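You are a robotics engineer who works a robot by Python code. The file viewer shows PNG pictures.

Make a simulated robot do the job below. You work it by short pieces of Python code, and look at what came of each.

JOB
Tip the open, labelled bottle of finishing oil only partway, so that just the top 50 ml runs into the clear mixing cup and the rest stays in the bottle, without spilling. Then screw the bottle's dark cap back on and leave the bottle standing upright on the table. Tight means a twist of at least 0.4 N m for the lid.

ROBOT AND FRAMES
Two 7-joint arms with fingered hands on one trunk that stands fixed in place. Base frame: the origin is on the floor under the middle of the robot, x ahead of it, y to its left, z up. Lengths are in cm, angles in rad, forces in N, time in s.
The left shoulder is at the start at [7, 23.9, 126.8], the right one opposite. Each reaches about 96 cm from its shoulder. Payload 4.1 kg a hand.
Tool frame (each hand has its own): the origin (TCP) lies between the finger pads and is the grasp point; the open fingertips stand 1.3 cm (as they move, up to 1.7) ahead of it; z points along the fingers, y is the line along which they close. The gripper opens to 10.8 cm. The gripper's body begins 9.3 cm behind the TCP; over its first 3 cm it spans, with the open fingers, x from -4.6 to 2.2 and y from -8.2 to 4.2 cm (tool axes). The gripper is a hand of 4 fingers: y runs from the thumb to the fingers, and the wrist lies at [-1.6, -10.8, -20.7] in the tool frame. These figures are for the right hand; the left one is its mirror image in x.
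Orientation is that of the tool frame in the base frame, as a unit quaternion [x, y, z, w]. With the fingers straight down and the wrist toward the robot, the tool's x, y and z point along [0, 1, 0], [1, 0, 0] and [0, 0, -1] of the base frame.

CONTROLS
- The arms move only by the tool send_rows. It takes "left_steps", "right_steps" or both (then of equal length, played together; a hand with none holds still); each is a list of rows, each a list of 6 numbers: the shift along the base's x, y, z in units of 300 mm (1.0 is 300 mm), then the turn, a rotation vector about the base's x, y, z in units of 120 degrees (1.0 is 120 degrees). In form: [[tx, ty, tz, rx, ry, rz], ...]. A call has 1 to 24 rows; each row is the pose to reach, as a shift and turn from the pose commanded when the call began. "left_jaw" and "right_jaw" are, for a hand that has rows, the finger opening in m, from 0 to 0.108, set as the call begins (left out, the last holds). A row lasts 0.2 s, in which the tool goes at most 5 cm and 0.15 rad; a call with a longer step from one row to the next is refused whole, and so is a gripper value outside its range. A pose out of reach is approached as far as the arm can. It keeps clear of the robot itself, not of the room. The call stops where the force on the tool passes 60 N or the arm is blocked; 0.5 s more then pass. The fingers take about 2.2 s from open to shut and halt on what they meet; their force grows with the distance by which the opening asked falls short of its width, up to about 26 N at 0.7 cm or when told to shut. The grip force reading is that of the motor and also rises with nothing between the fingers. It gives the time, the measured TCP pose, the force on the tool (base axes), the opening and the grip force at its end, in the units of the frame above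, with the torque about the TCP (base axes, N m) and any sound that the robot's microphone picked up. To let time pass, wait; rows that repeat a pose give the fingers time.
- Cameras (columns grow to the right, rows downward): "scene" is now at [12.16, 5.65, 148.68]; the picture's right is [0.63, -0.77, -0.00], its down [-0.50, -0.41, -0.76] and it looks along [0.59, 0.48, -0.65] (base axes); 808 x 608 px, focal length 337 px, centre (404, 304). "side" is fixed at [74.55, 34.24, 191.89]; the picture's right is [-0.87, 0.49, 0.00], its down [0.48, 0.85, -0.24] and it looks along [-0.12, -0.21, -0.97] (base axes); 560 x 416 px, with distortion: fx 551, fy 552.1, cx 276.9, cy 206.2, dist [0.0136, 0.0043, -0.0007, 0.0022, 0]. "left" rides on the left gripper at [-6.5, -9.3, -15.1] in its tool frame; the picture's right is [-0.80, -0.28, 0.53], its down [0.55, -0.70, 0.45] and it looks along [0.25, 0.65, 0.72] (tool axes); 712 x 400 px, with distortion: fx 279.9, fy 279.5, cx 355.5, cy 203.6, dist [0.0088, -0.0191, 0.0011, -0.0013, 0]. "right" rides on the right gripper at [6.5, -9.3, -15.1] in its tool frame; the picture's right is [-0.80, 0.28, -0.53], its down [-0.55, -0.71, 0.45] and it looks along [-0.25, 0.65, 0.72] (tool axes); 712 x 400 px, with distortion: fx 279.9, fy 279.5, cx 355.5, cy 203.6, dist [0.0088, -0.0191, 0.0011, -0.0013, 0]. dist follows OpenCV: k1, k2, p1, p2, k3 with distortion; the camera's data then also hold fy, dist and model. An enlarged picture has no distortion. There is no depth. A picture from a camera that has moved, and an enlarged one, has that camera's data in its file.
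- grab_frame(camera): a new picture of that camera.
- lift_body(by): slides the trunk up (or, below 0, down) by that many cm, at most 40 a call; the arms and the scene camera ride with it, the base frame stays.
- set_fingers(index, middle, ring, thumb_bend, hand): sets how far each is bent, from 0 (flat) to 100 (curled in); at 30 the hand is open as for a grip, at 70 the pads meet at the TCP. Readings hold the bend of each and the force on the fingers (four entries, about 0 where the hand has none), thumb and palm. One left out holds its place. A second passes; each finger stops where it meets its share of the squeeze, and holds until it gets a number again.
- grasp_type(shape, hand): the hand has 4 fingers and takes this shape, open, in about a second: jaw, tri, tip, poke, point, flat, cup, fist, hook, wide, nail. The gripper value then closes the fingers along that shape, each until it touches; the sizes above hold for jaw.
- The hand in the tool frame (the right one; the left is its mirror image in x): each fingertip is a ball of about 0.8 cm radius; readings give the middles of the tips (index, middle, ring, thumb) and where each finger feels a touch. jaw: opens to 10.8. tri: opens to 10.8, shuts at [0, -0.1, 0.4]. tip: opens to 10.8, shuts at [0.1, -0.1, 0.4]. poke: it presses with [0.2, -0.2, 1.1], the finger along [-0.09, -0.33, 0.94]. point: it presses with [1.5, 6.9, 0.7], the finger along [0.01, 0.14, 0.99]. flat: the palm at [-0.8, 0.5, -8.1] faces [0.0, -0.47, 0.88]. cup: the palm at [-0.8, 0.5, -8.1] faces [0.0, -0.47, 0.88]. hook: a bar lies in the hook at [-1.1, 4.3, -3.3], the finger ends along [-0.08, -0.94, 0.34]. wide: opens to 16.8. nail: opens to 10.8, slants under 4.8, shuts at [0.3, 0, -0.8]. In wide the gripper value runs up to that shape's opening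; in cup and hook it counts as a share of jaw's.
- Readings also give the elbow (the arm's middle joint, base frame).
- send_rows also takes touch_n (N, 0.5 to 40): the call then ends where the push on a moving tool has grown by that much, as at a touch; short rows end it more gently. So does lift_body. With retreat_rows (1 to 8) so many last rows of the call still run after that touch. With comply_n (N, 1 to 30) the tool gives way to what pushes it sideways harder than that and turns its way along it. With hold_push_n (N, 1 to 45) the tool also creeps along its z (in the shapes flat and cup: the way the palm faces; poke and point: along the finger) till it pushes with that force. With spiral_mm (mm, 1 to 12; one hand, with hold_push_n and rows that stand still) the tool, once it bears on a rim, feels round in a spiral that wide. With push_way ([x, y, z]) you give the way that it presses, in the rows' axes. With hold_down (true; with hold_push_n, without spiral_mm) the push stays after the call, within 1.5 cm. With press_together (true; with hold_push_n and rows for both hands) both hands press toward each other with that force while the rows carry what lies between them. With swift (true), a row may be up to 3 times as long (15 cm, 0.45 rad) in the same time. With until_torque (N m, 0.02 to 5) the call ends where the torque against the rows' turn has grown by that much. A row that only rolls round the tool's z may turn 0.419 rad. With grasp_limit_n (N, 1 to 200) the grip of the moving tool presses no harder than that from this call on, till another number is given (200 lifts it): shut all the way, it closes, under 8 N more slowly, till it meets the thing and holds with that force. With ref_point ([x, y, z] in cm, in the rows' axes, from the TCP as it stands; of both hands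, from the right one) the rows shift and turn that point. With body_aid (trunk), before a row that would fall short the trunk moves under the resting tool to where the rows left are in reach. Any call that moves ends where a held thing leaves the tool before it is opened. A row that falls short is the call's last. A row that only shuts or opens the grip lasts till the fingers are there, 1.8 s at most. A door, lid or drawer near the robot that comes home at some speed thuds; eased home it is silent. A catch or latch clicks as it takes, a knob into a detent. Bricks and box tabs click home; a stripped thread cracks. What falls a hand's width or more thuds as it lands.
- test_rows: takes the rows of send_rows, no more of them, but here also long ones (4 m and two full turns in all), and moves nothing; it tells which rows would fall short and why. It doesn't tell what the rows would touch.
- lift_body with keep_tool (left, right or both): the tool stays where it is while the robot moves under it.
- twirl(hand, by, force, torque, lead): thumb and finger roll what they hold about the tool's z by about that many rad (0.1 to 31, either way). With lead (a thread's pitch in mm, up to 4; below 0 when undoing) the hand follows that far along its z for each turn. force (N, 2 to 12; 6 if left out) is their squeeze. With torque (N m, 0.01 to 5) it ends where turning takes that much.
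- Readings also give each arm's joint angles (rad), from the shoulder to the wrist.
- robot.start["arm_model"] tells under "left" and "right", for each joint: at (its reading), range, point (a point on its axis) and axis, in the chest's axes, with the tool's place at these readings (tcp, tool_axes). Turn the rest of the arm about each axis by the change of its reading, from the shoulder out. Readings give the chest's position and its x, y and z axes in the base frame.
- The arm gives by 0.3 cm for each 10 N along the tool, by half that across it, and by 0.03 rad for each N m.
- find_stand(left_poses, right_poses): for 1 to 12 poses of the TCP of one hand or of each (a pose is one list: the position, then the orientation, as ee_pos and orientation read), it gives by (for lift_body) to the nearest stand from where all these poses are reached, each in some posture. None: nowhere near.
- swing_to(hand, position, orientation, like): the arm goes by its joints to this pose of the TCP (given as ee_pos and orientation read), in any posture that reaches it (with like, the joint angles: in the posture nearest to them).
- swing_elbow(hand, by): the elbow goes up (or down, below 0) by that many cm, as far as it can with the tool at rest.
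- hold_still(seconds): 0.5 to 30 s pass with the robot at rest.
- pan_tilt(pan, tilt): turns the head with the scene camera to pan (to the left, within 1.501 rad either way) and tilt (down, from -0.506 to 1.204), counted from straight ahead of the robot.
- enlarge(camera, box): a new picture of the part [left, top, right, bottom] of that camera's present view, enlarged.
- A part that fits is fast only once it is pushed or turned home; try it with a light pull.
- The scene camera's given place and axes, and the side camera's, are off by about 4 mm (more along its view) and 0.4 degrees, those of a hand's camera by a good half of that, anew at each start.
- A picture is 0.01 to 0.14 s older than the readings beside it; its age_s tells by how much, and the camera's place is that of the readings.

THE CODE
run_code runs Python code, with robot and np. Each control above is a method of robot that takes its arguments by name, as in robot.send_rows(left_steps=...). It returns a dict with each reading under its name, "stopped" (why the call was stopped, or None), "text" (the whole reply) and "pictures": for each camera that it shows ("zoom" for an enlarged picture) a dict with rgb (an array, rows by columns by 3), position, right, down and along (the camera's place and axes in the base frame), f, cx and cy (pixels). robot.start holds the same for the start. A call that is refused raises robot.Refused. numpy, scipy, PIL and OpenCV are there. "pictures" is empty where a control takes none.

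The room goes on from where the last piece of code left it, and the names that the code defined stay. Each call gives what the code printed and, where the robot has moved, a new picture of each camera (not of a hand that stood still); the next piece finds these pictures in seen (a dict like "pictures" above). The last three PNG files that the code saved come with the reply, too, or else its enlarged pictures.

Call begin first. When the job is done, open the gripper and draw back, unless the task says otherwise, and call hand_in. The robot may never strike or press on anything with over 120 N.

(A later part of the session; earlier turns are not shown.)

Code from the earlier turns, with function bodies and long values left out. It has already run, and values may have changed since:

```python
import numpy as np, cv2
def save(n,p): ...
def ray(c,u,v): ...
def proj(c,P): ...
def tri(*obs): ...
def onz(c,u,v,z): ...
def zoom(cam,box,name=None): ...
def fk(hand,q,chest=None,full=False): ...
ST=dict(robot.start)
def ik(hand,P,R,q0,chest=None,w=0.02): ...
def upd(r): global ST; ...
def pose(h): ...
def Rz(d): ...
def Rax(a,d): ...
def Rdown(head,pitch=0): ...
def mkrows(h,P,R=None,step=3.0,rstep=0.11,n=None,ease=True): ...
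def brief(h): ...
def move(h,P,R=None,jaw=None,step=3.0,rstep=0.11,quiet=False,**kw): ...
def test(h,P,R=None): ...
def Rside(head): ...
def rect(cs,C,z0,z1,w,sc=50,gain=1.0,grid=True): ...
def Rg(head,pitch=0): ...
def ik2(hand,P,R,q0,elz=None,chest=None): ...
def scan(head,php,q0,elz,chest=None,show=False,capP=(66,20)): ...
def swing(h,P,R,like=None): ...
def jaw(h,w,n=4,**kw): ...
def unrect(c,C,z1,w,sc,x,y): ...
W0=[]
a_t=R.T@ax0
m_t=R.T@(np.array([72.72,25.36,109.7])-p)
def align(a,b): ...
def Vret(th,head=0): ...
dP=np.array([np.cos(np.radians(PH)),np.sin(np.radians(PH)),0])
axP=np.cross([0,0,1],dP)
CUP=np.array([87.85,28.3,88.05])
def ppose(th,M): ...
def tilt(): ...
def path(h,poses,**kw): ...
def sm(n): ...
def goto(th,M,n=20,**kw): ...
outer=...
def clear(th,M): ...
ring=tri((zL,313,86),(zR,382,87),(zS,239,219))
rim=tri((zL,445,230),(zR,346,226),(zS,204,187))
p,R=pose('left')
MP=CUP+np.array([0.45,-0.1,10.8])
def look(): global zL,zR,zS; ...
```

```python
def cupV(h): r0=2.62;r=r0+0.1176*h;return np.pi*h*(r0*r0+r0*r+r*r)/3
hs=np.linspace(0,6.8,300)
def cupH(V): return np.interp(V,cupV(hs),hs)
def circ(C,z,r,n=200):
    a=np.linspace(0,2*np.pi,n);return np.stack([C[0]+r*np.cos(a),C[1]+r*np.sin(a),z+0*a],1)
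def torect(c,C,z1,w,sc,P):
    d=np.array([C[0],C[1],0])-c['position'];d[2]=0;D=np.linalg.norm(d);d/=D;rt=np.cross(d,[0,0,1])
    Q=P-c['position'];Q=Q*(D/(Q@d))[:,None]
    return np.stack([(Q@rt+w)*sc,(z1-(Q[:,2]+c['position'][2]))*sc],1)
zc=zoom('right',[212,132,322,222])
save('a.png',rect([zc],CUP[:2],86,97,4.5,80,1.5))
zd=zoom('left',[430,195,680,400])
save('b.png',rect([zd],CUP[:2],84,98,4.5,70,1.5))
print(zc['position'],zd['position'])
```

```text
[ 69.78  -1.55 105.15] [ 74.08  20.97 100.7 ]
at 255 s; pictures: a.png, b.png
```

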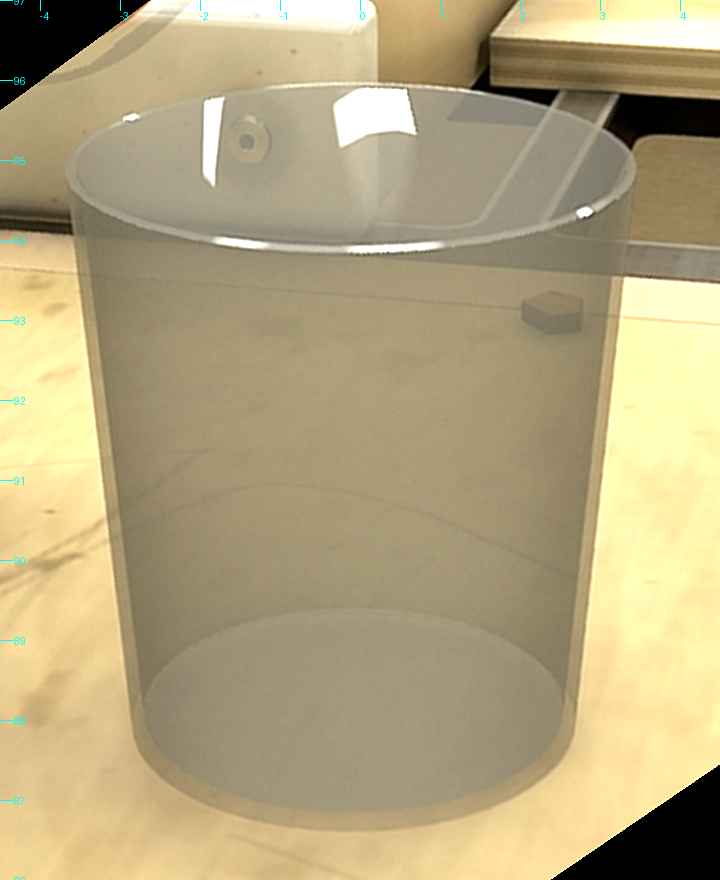

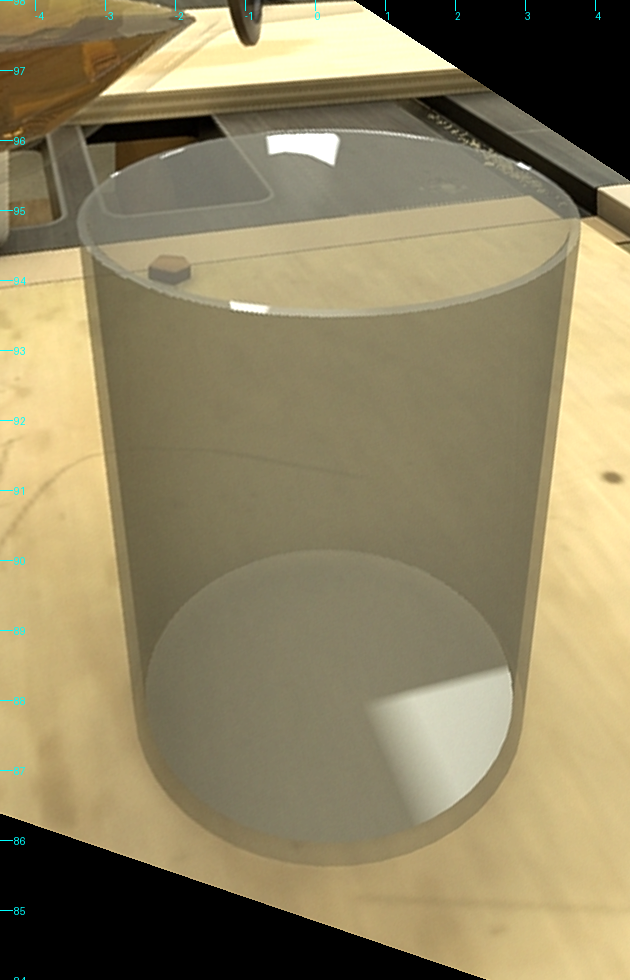

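```python
CUPR=CUP[:2]+(-0.06)*np.array([0.856,-0.52])
def gauge(name='b.png'):
    zc=zoom('right',[212,132,322,222]);sc=90
    im=rect([zc],CUP[:2],86,97,4.5,sc,1.5,grid=False).copy()
    for V in (0,10,20,30,40,45,50,55,60):
        h=cupH(V);pts=torect(zc,CUP[:2],97,4.5,sc,circ(CUPR,88.23+h,2.617+0.1176*h))
        col=(0,255,0) if V==50 else (0,200,255)
        i=np.argmax(pts[:,1]);x,y=pts[i]
        cv2.line(im,(int(x-30),int(round(y))),(int(x-5),int(round(y))),col,1);cv2.putText(im,str(V),(int(x-55),int(y+4)),0,0.4,col,1)
        i=np.argmin(pts[:,1]);x,y=pts[i]
        cv2.line(im,(int(x+65),int(round(y+3))),(int(x+90),int(round(y+3))),col,1);cv2.putText(im,str(V),(int(x+95),int(y+7)),0,0.4,col,1)
        if V==50:
            for q in pts[::4]: cv2.circle(im,(int(q[0]),int(q[1])),1,col,-1)
    save(name,im);return zc
def tip(deg,n=6):
    p,R=pose('left');lip=R@m_t+[0,0,-1.2]
    rows=[list(np.r_[0,0,0,axP*deg/120*s]) for s in sm(n)]
    r=upd(robot.send_rows(left_steps=rows,ref_point=lip.tolist()));print(ST['clock'],'tilt',tilt(),r['stopped']);return r
def look():
    global zL,zc
    zL=zoom('left',[380,170,680,400],'a.png');zc=gauge()
tip(2.3,10)
r=upd(robot.hold_still(seconds=1.5));print(tilt())
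look()
```

```text
257.5 tilt (np.float64(85.64761813872407), array([88.263, 28.149, 98.913])) None
(np.float64(85.64761813872407), array([88.263, 28.159, 98.903]))
at 259 s; pictures: scene, left, side, a.png, b.png
```

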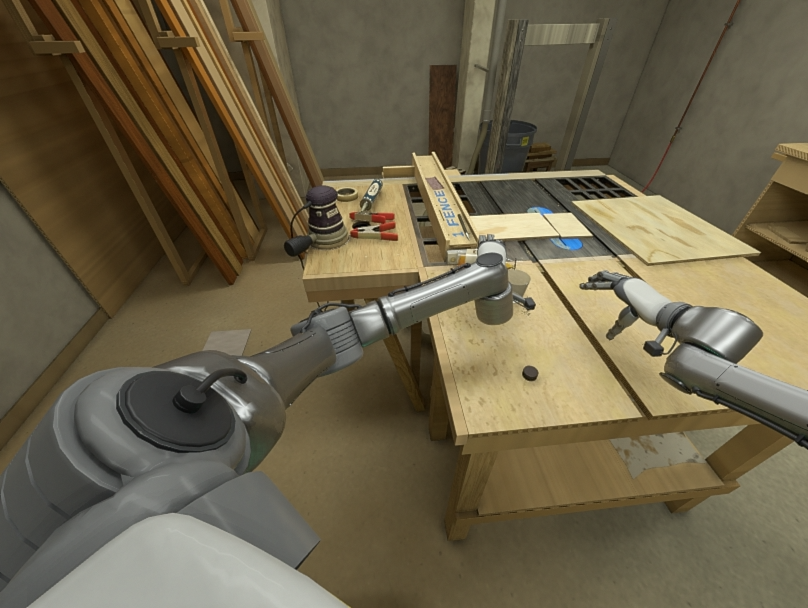

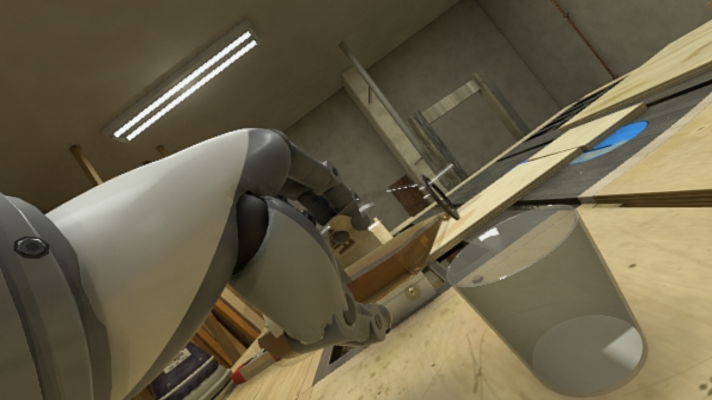

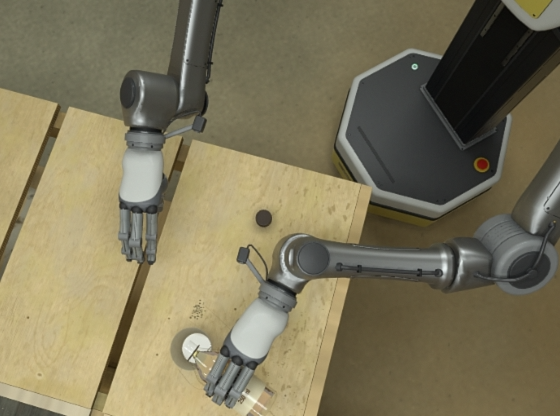

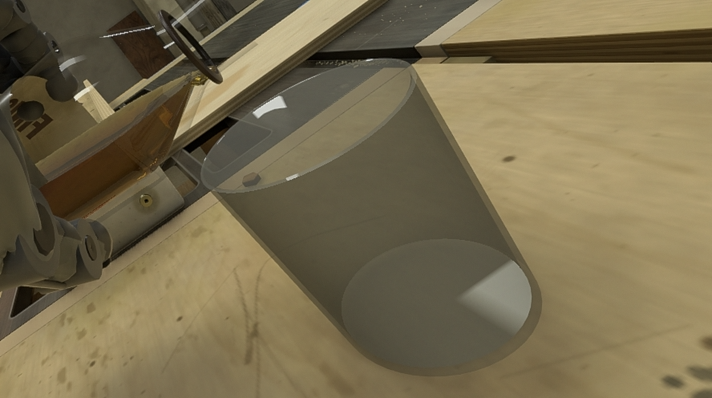

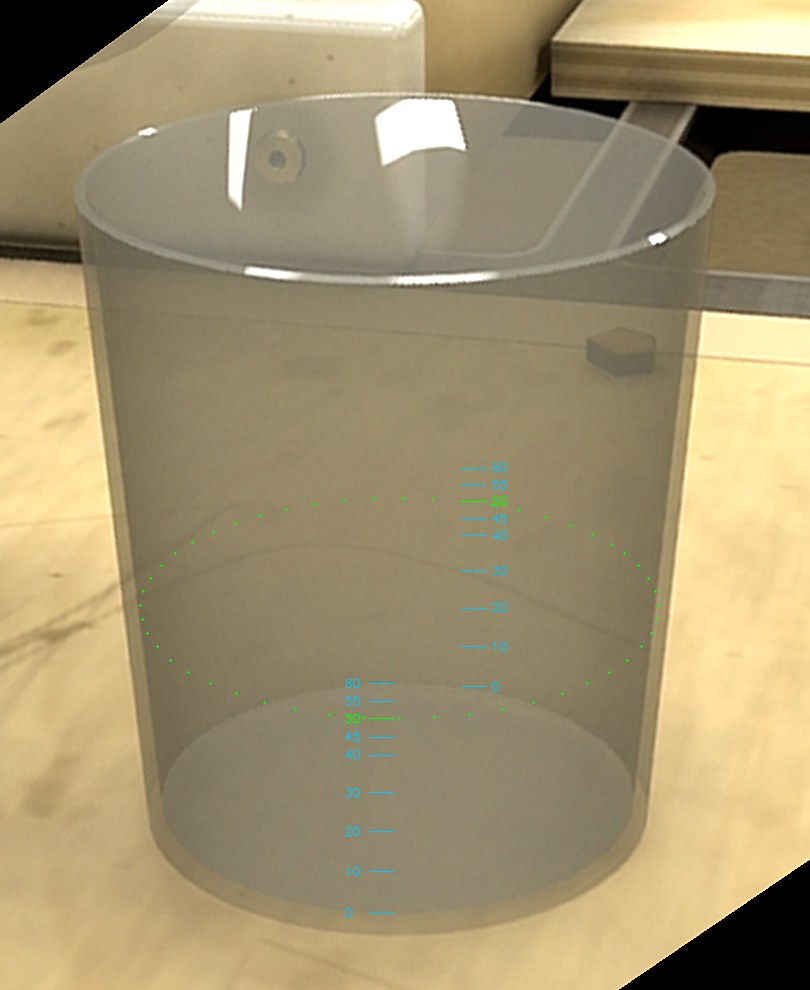

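```python
tip(1.7,8)
r=upd(robot.hold_still(seconds=1.0));print(tilt())
look()
```

```text
261.4 tilt (np.float64(86.90461241914996), array([88.299, 28.09 , 98.883])) None
(np.float64(86.90461241914996), array([88.299, 28.09 , 98.883]))
at 262 s; pictures: scene, side, a.png, b.png
```

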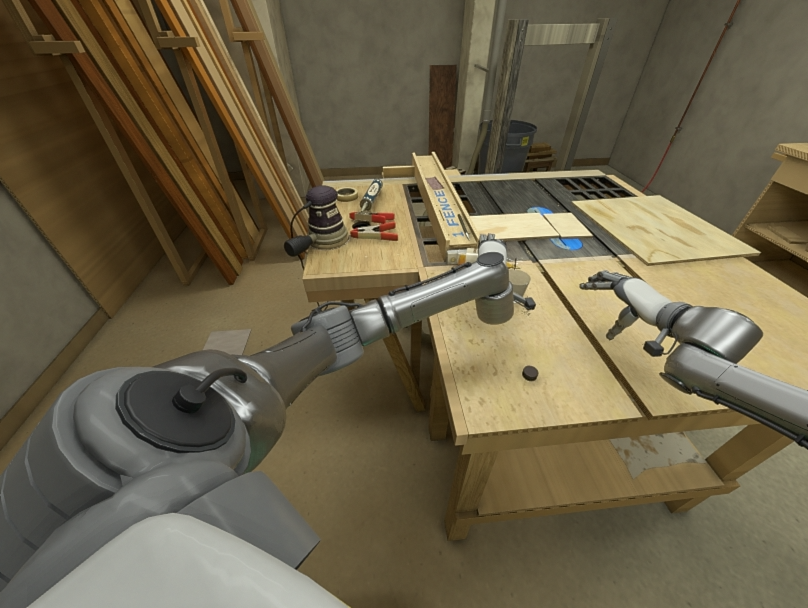

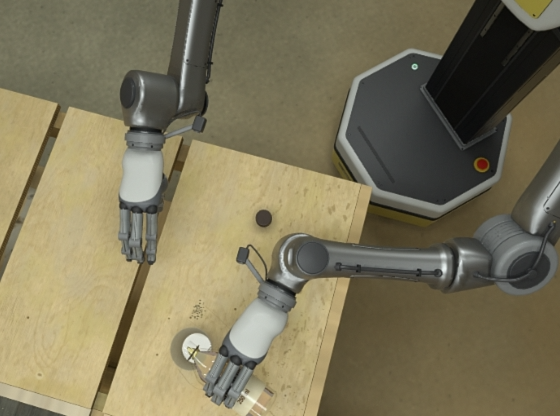

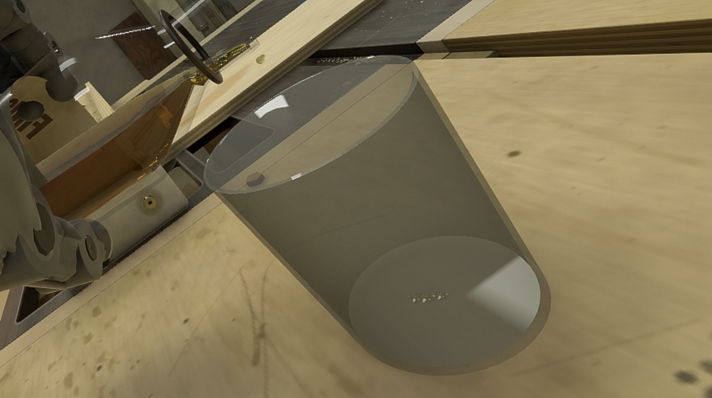

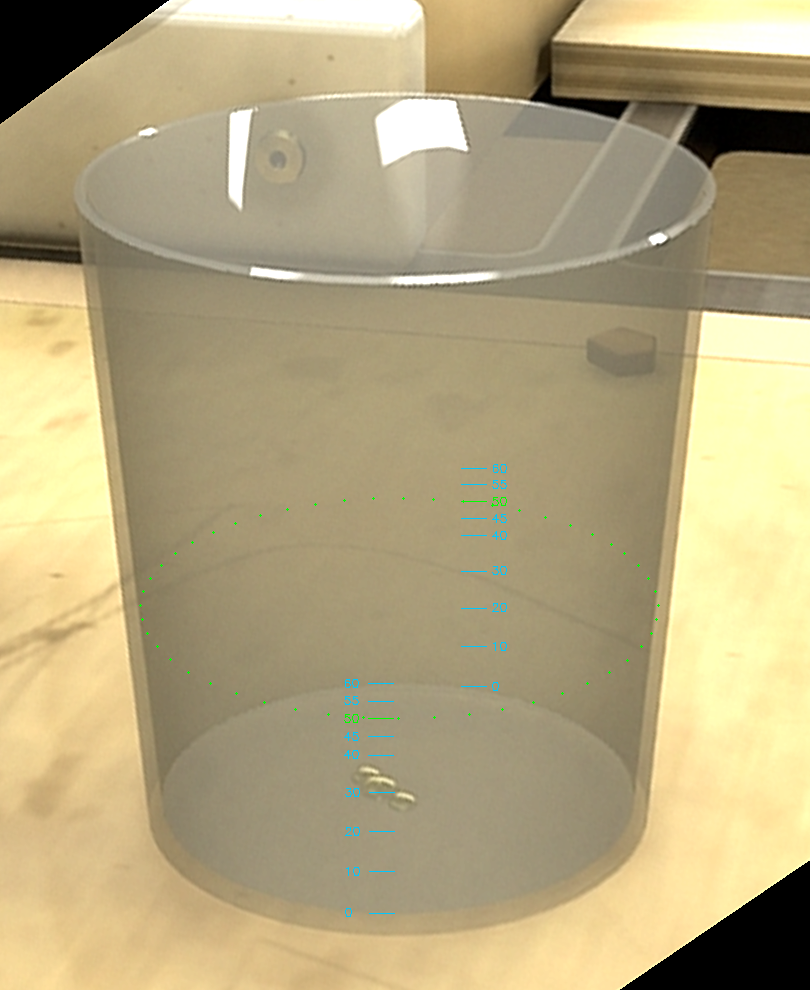

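```python
tip(2.0,8)
r=upd(robot.hold_still(seconds=2.0));print(tilt(),r['clock'])
look()
```

```text
264.5 tilt (np.float64(88.99584014391873), array([88.311, 28.03 , 98.899])) None
(np.float64(88.99584014391873), array([88.311, 28.03 , 98.899])) 266.7
at 268 s; pictures: scene, left, side, a.png, b.png
```

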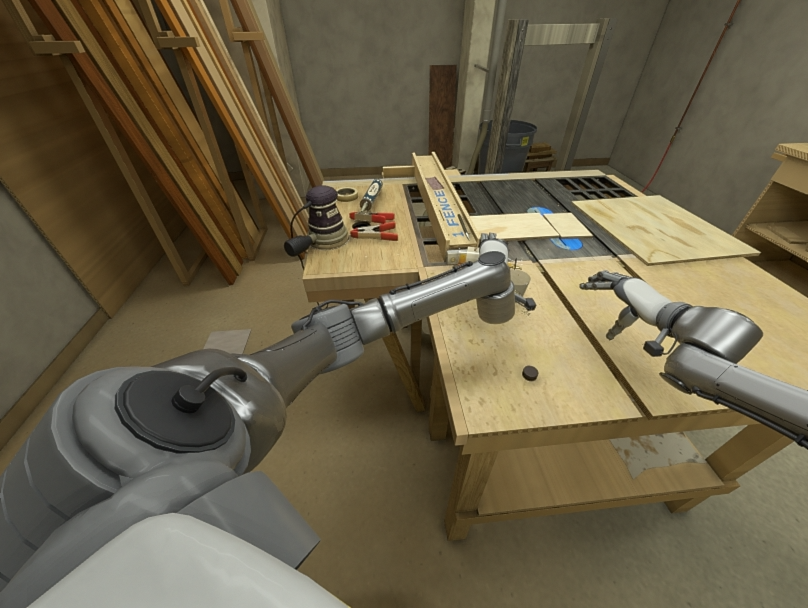

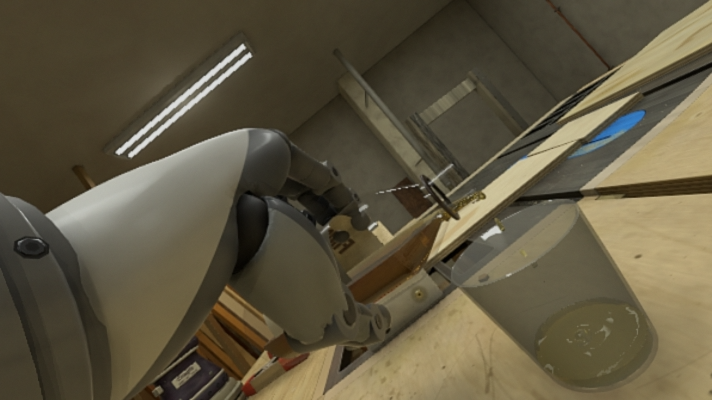

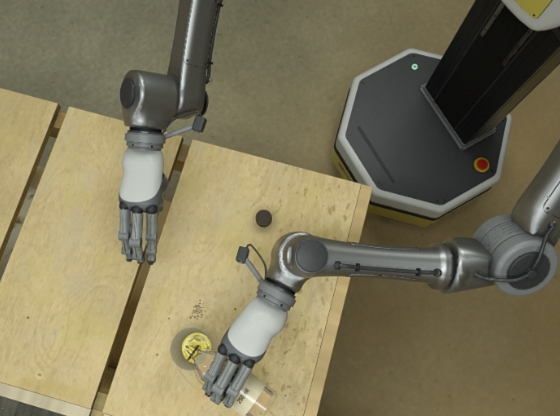

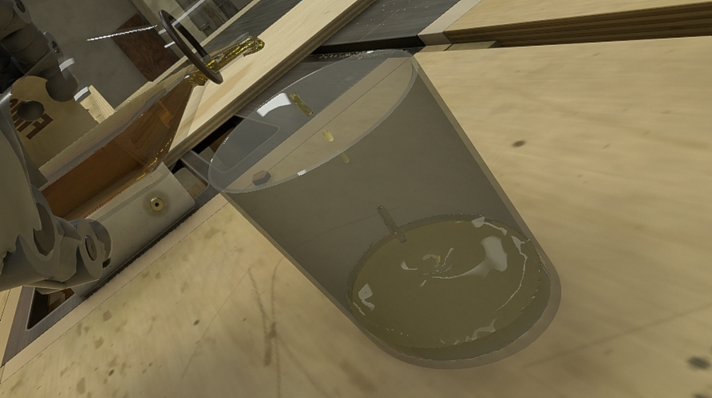

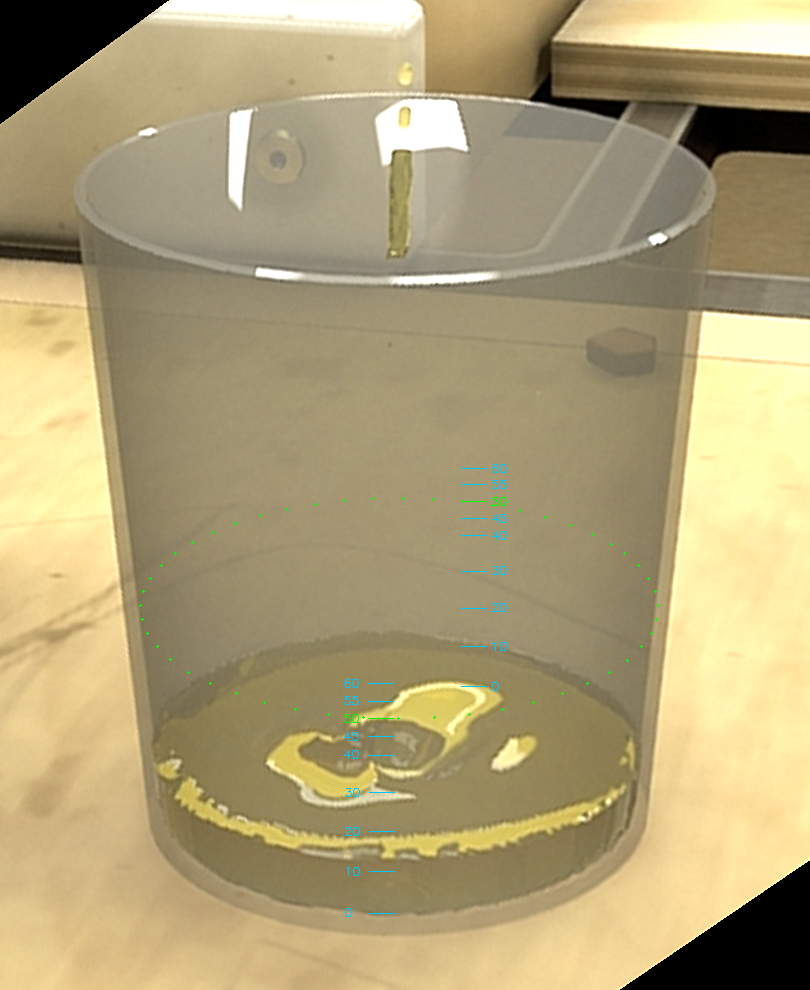

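```python
r=upd(robot.hold_still(seconds=6.0));print(tilt(),r['clock'],r['left_mean force'])
look()
```

```text
(np.float64(88.99584014391873), array([88.311, 28.03 , 98.899])) 277.7 [0.01, 0.01, -1.8]
at 279 s; pictures: scene, side, a.png, b.png
```

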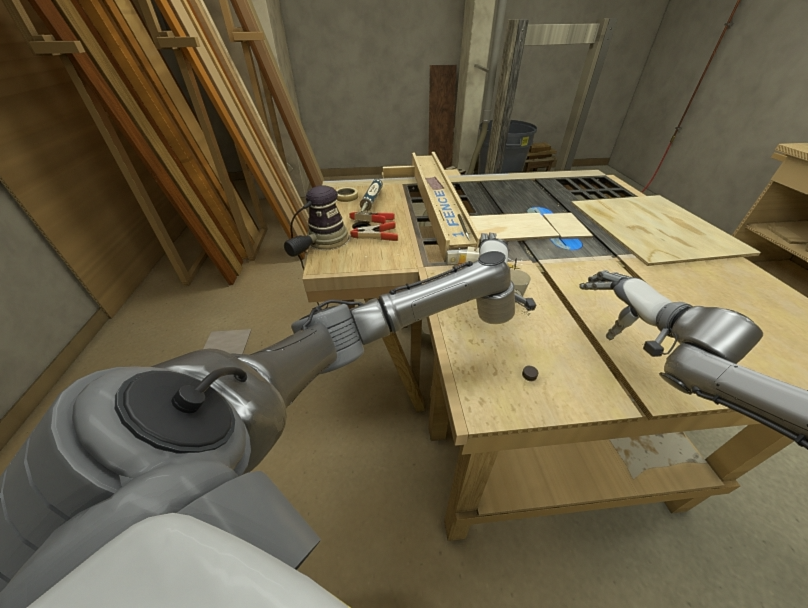

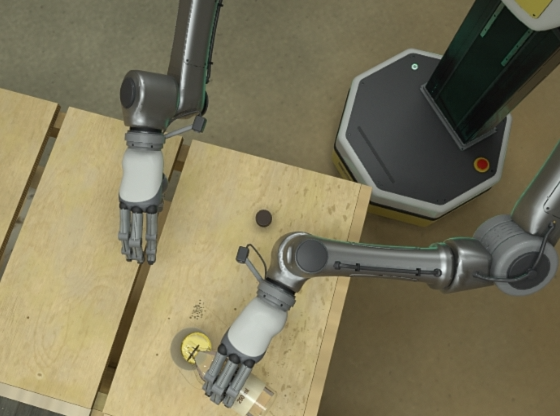

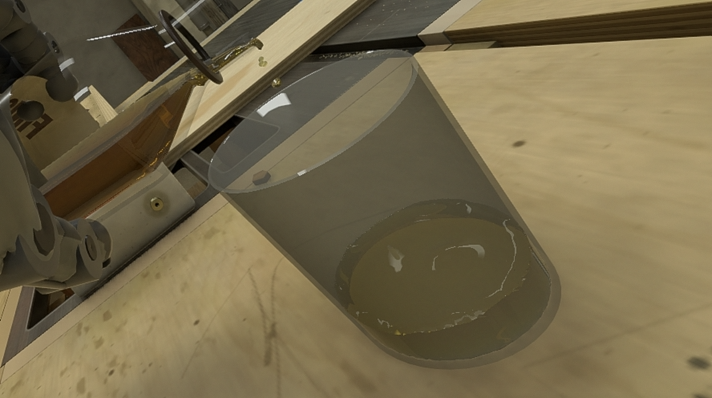

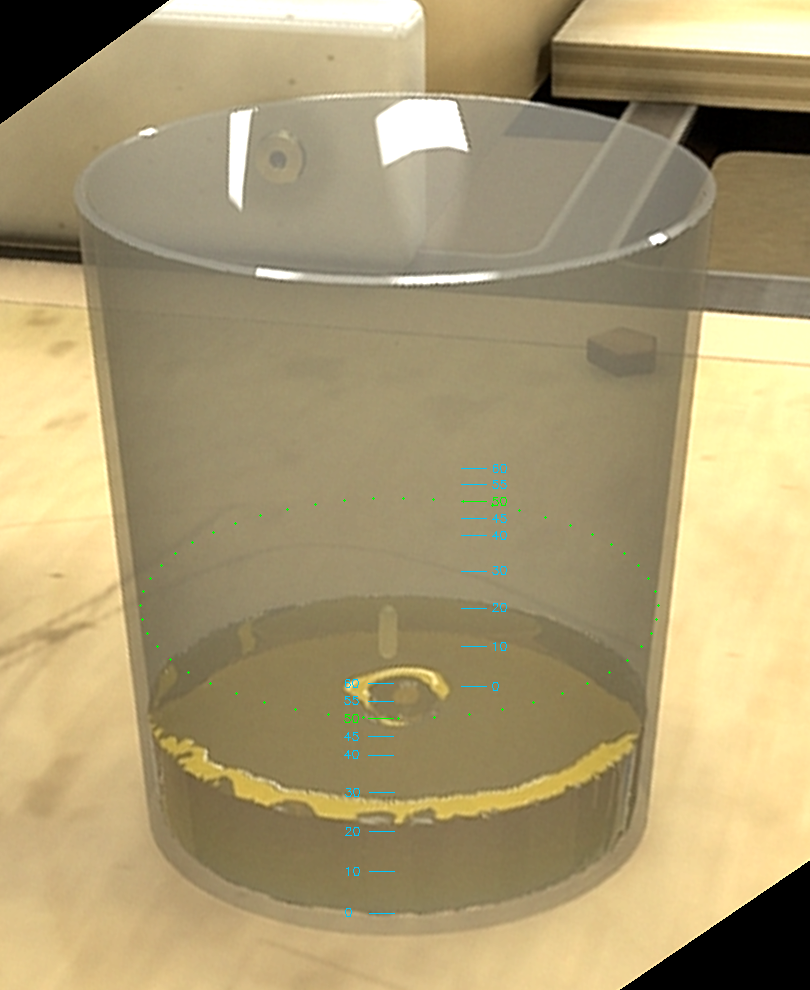

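```python
tip(1.4,6)
r=upd(robot.hold_still(seconds=4.0));print(tilt(),r['clock'],r['left_mean force'])
look()
```

```text
283.7 tilt (np.float64(90.80969082285478), array([88.355, 28.066, 98.805])) None
(np.float64(90.93057603851716), array([88.349, 28.034, 98.798])) 288.0 [-0.06, -0.1, -1.5]
at 289 s; pictures: scene, left, side, a.png, b.png
```

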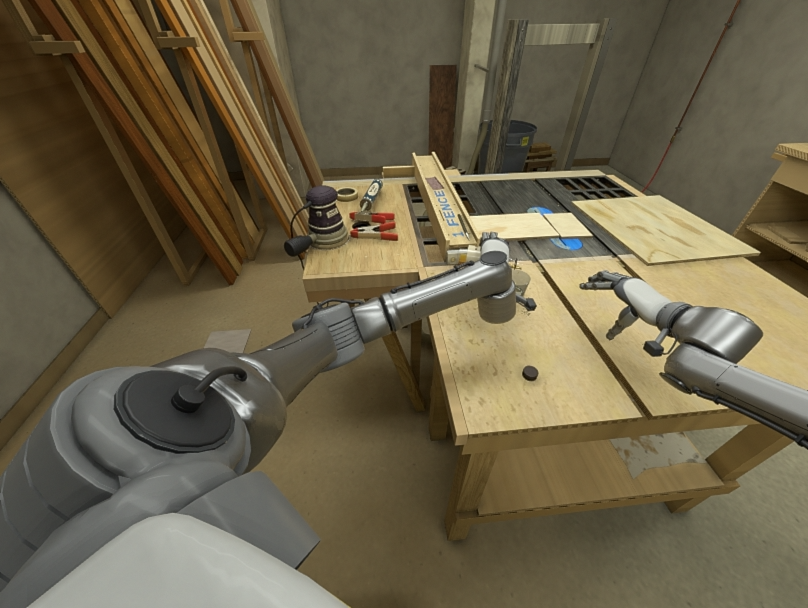

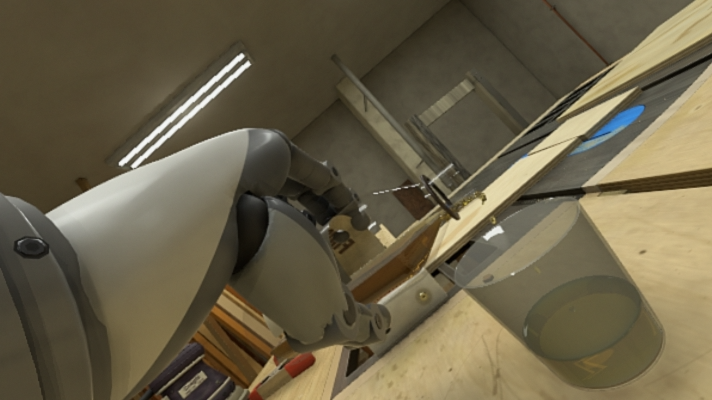

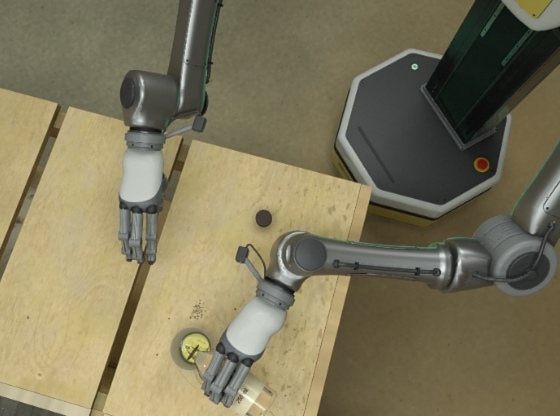

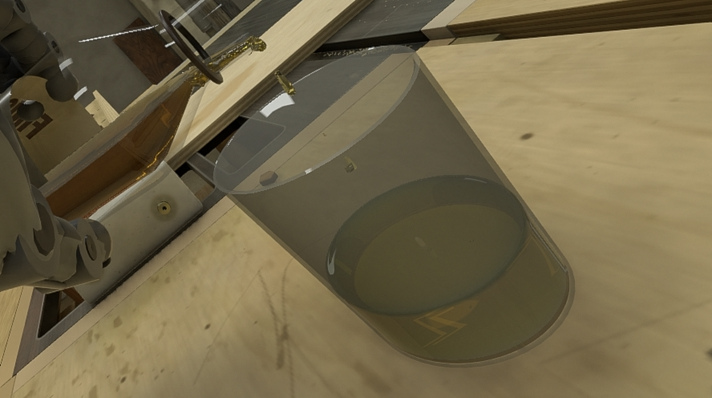

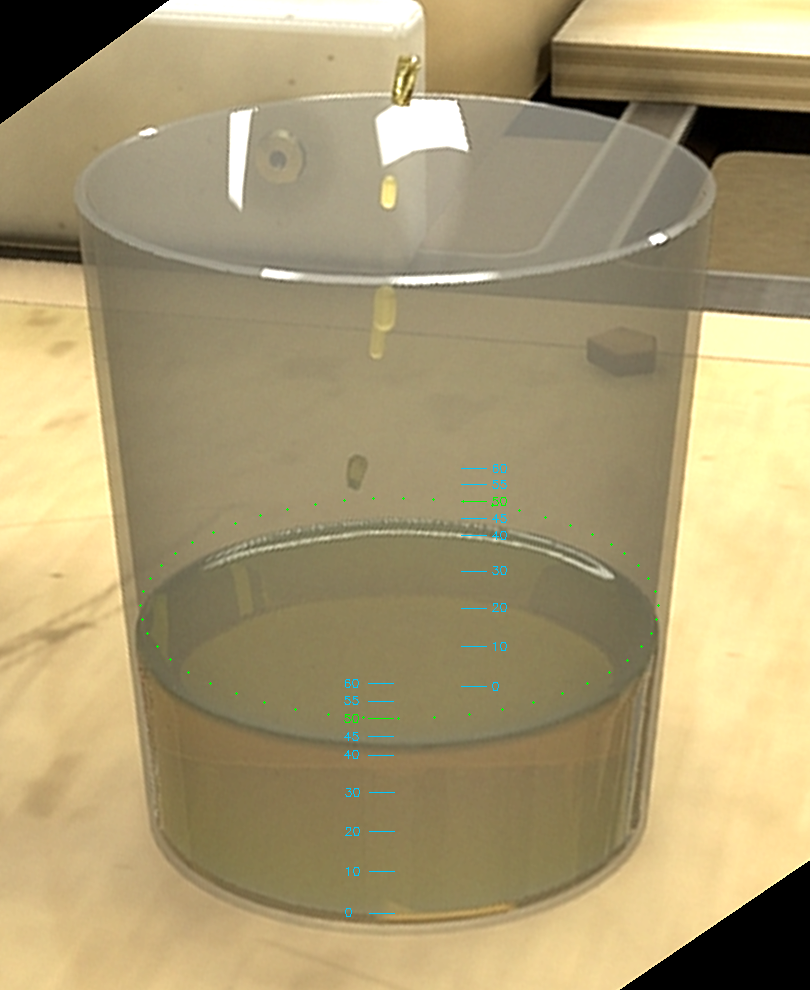

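```python
tip(-6,6)
r=upd(robot.hold_still(seconds=5.0));print(tilt(),r['clock'],r['left_mean force'])
W1=[]
for i in range(4):
    r=upd(robot.hold_still(seconds=30));W1.append(r['left_mean force']);print(r['left_mean force'])
print(np.mean(W0,0),np.mean(W1,0))
look()
```

```text
294.7 tilt (np.float64(84.70252800168949), array([88.317, 28.026, 98.891])) None
(np.float64(84.70252800168949), array([88.327, 28.036, 98.911])) 300.0 [0.04, 0.07, -1.36]
[0.02, 0.0, -1.46]
[0.02, 0.02, -1.42]
[-0.01, -0.03, -1.43]
[0.02, 0.02, -1.4]
[ 0.01   0.023 -1.863] [ 0.013  0.003 -1.427]
at 420 s; pictures: scene, left, side, a.png, b.png
```

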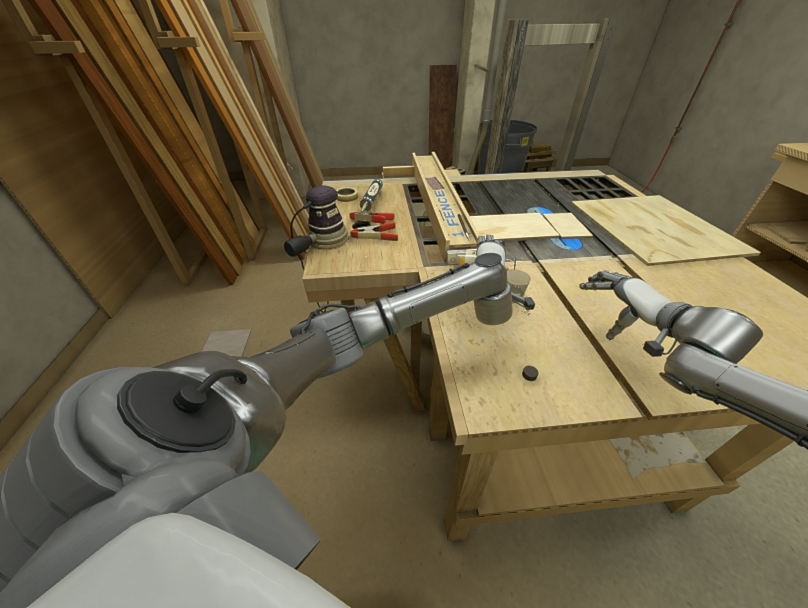

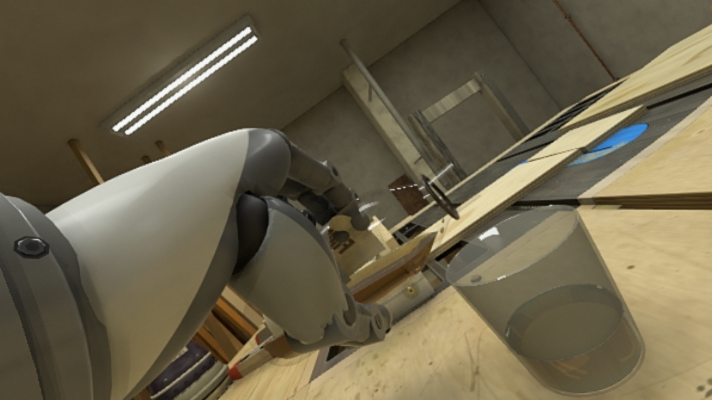

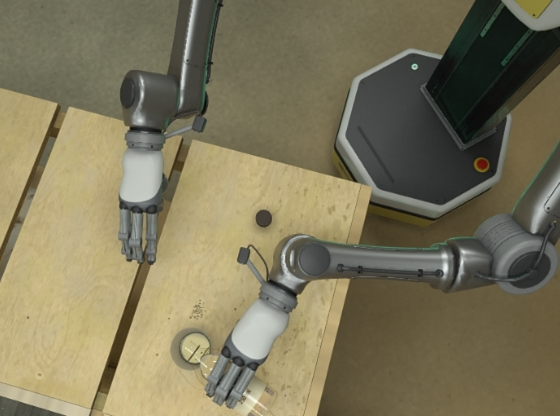

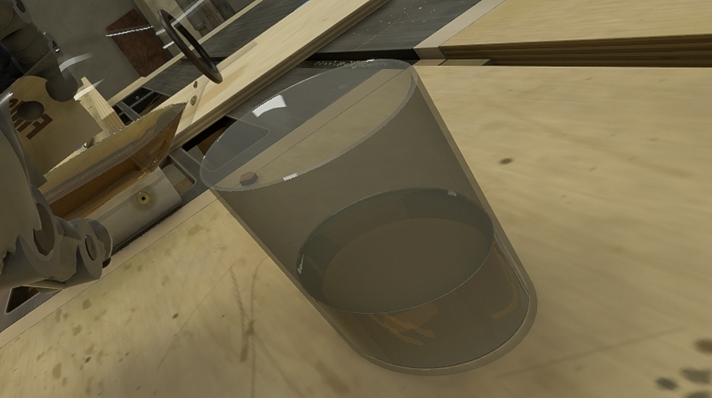

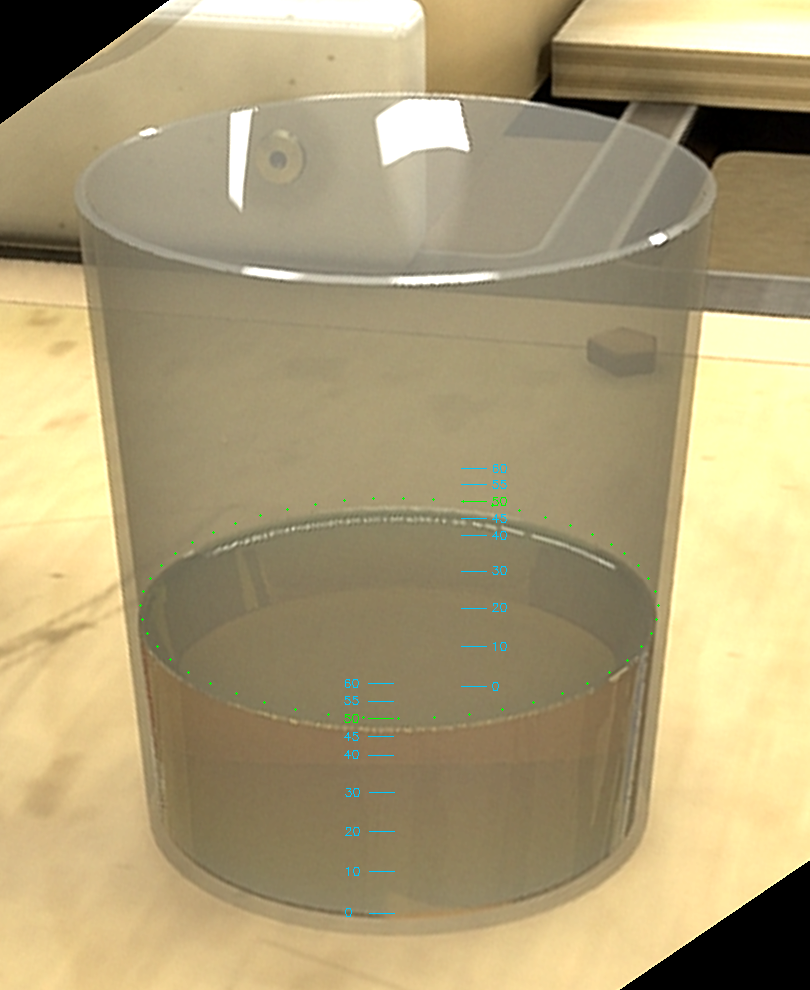

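```python
tip(6,8)
r=upd(robot.hold_still(seconds=5.0));print(tilt(),r['clock'])
tip(-6,6)
r=upd(robot.hold_still(seconds=5.0));print(tilt(),r['clock'])
W2=[]
for i in range(4):
    r=upd(robot.hold_still(seconds=30));W2.append(r['left_mean force']);print(r['left_mean force'])
print(np.mean(W0,0),np.mean(W2,0))
look()
```

```text
422.1 tilt (np.float64(90.60884725908137), array([88.379, 27.9  , 98.806])) None
(np.float64(90.5574502964917), array([88.366, 27.885, 98.802])) 427.5
429.2 tilt (np.float64(84.91518456167638), array([88.298, 28.04 , 98.86 ])) None
(np.float64(84.91518456167638), array([88.298, 28.05 , 98.88 ])) 434.5
[-0.02, 0.03, -1.41]
[-0.04, 0.04, -1.46]
[-0.02, 0.01, -1.43]
[-0.05, 0.01, -1.45]
[ 0.01   0.023 -1.863] [-0.033  0.022 -1.438]
at 555 s; pictures: scene, side, a.png, b.png
```

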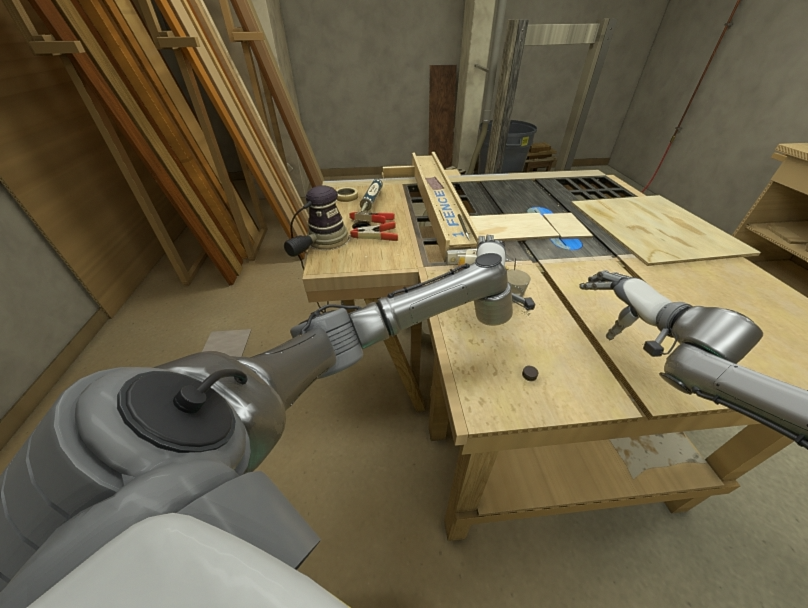

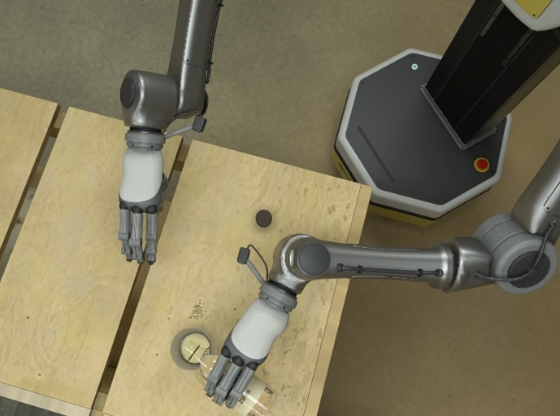

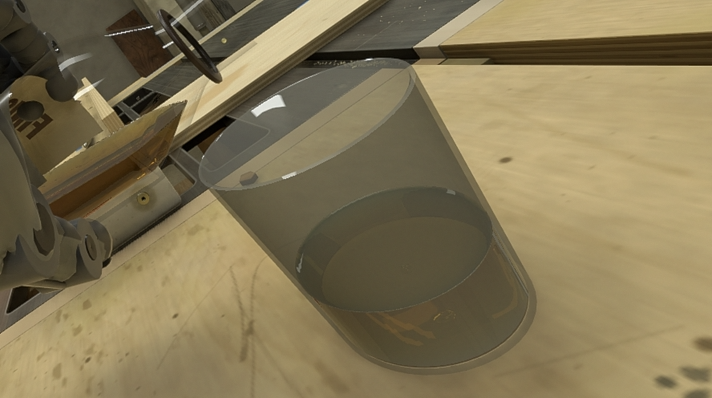

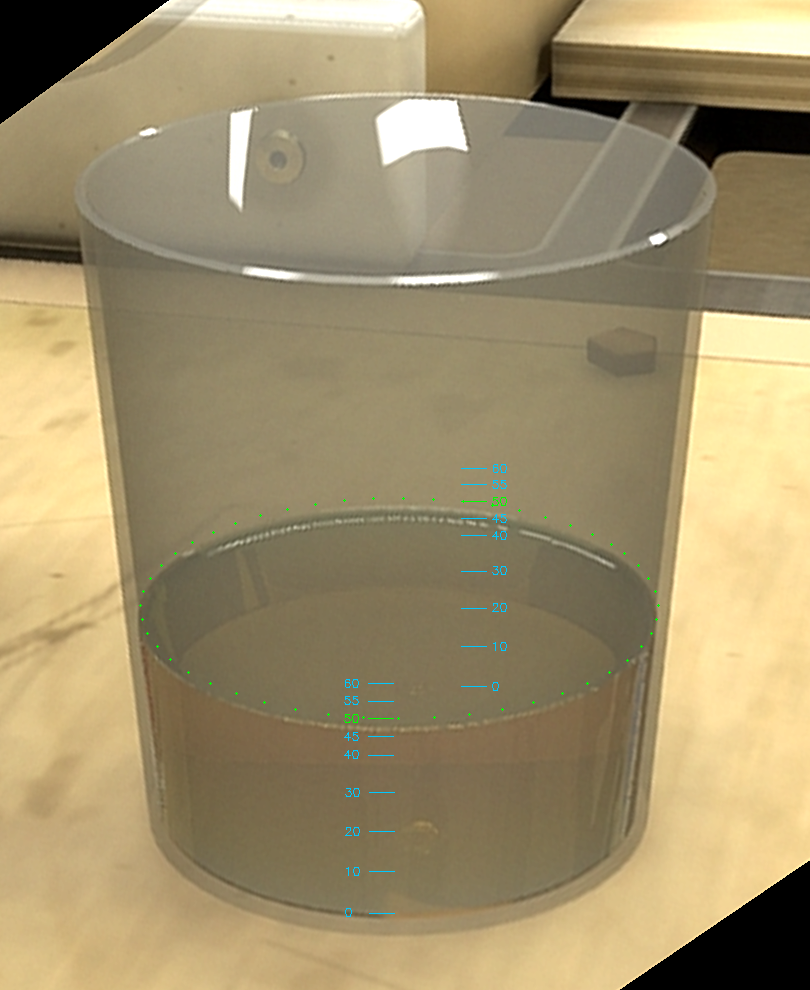

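```python
tip(6.7,8)
r=upd(robot.hold_still(seconds=3.5));print(tilt(),r['clock'])
tip(-6.7,6)
r=upd(robot.hold_still(seconds=5.0));print(tilt(),r['clock'])
W2=[]
for i in range(4):
    r=upd(robot.hold_still(seconds=30));W2.append(r['left_mean force']);print(r['left_mean force'])
print(np.mean(W0,0),np.mean(W2,0))
look()
```

```text
556.6 tilt (np.float64(91.05131540053557), array([88.383, 27.862, 98.722])) None
(np.float64(91.05131540053557), array([88.383, 27.872, 98.722])) 560.4
562.4 tilt (np.float64(84.76339387198799), array([88.31 , 28.076, 98.741])) None
(np.float64(84.76339387198799), array([88.32 , 28.066, 98.751])) 567.7
[0.05, 0.06, -1.41]
[-0.03, -0.03, -1.43]
[0.03, 0.03, -1.39]
[0.02, -0.01, -1.42]
[ 0.01   0.023 -1.863] [ 0.018  0.012 -1.412]
at 688 s; pictures: scene, side, a.png, b.png
```

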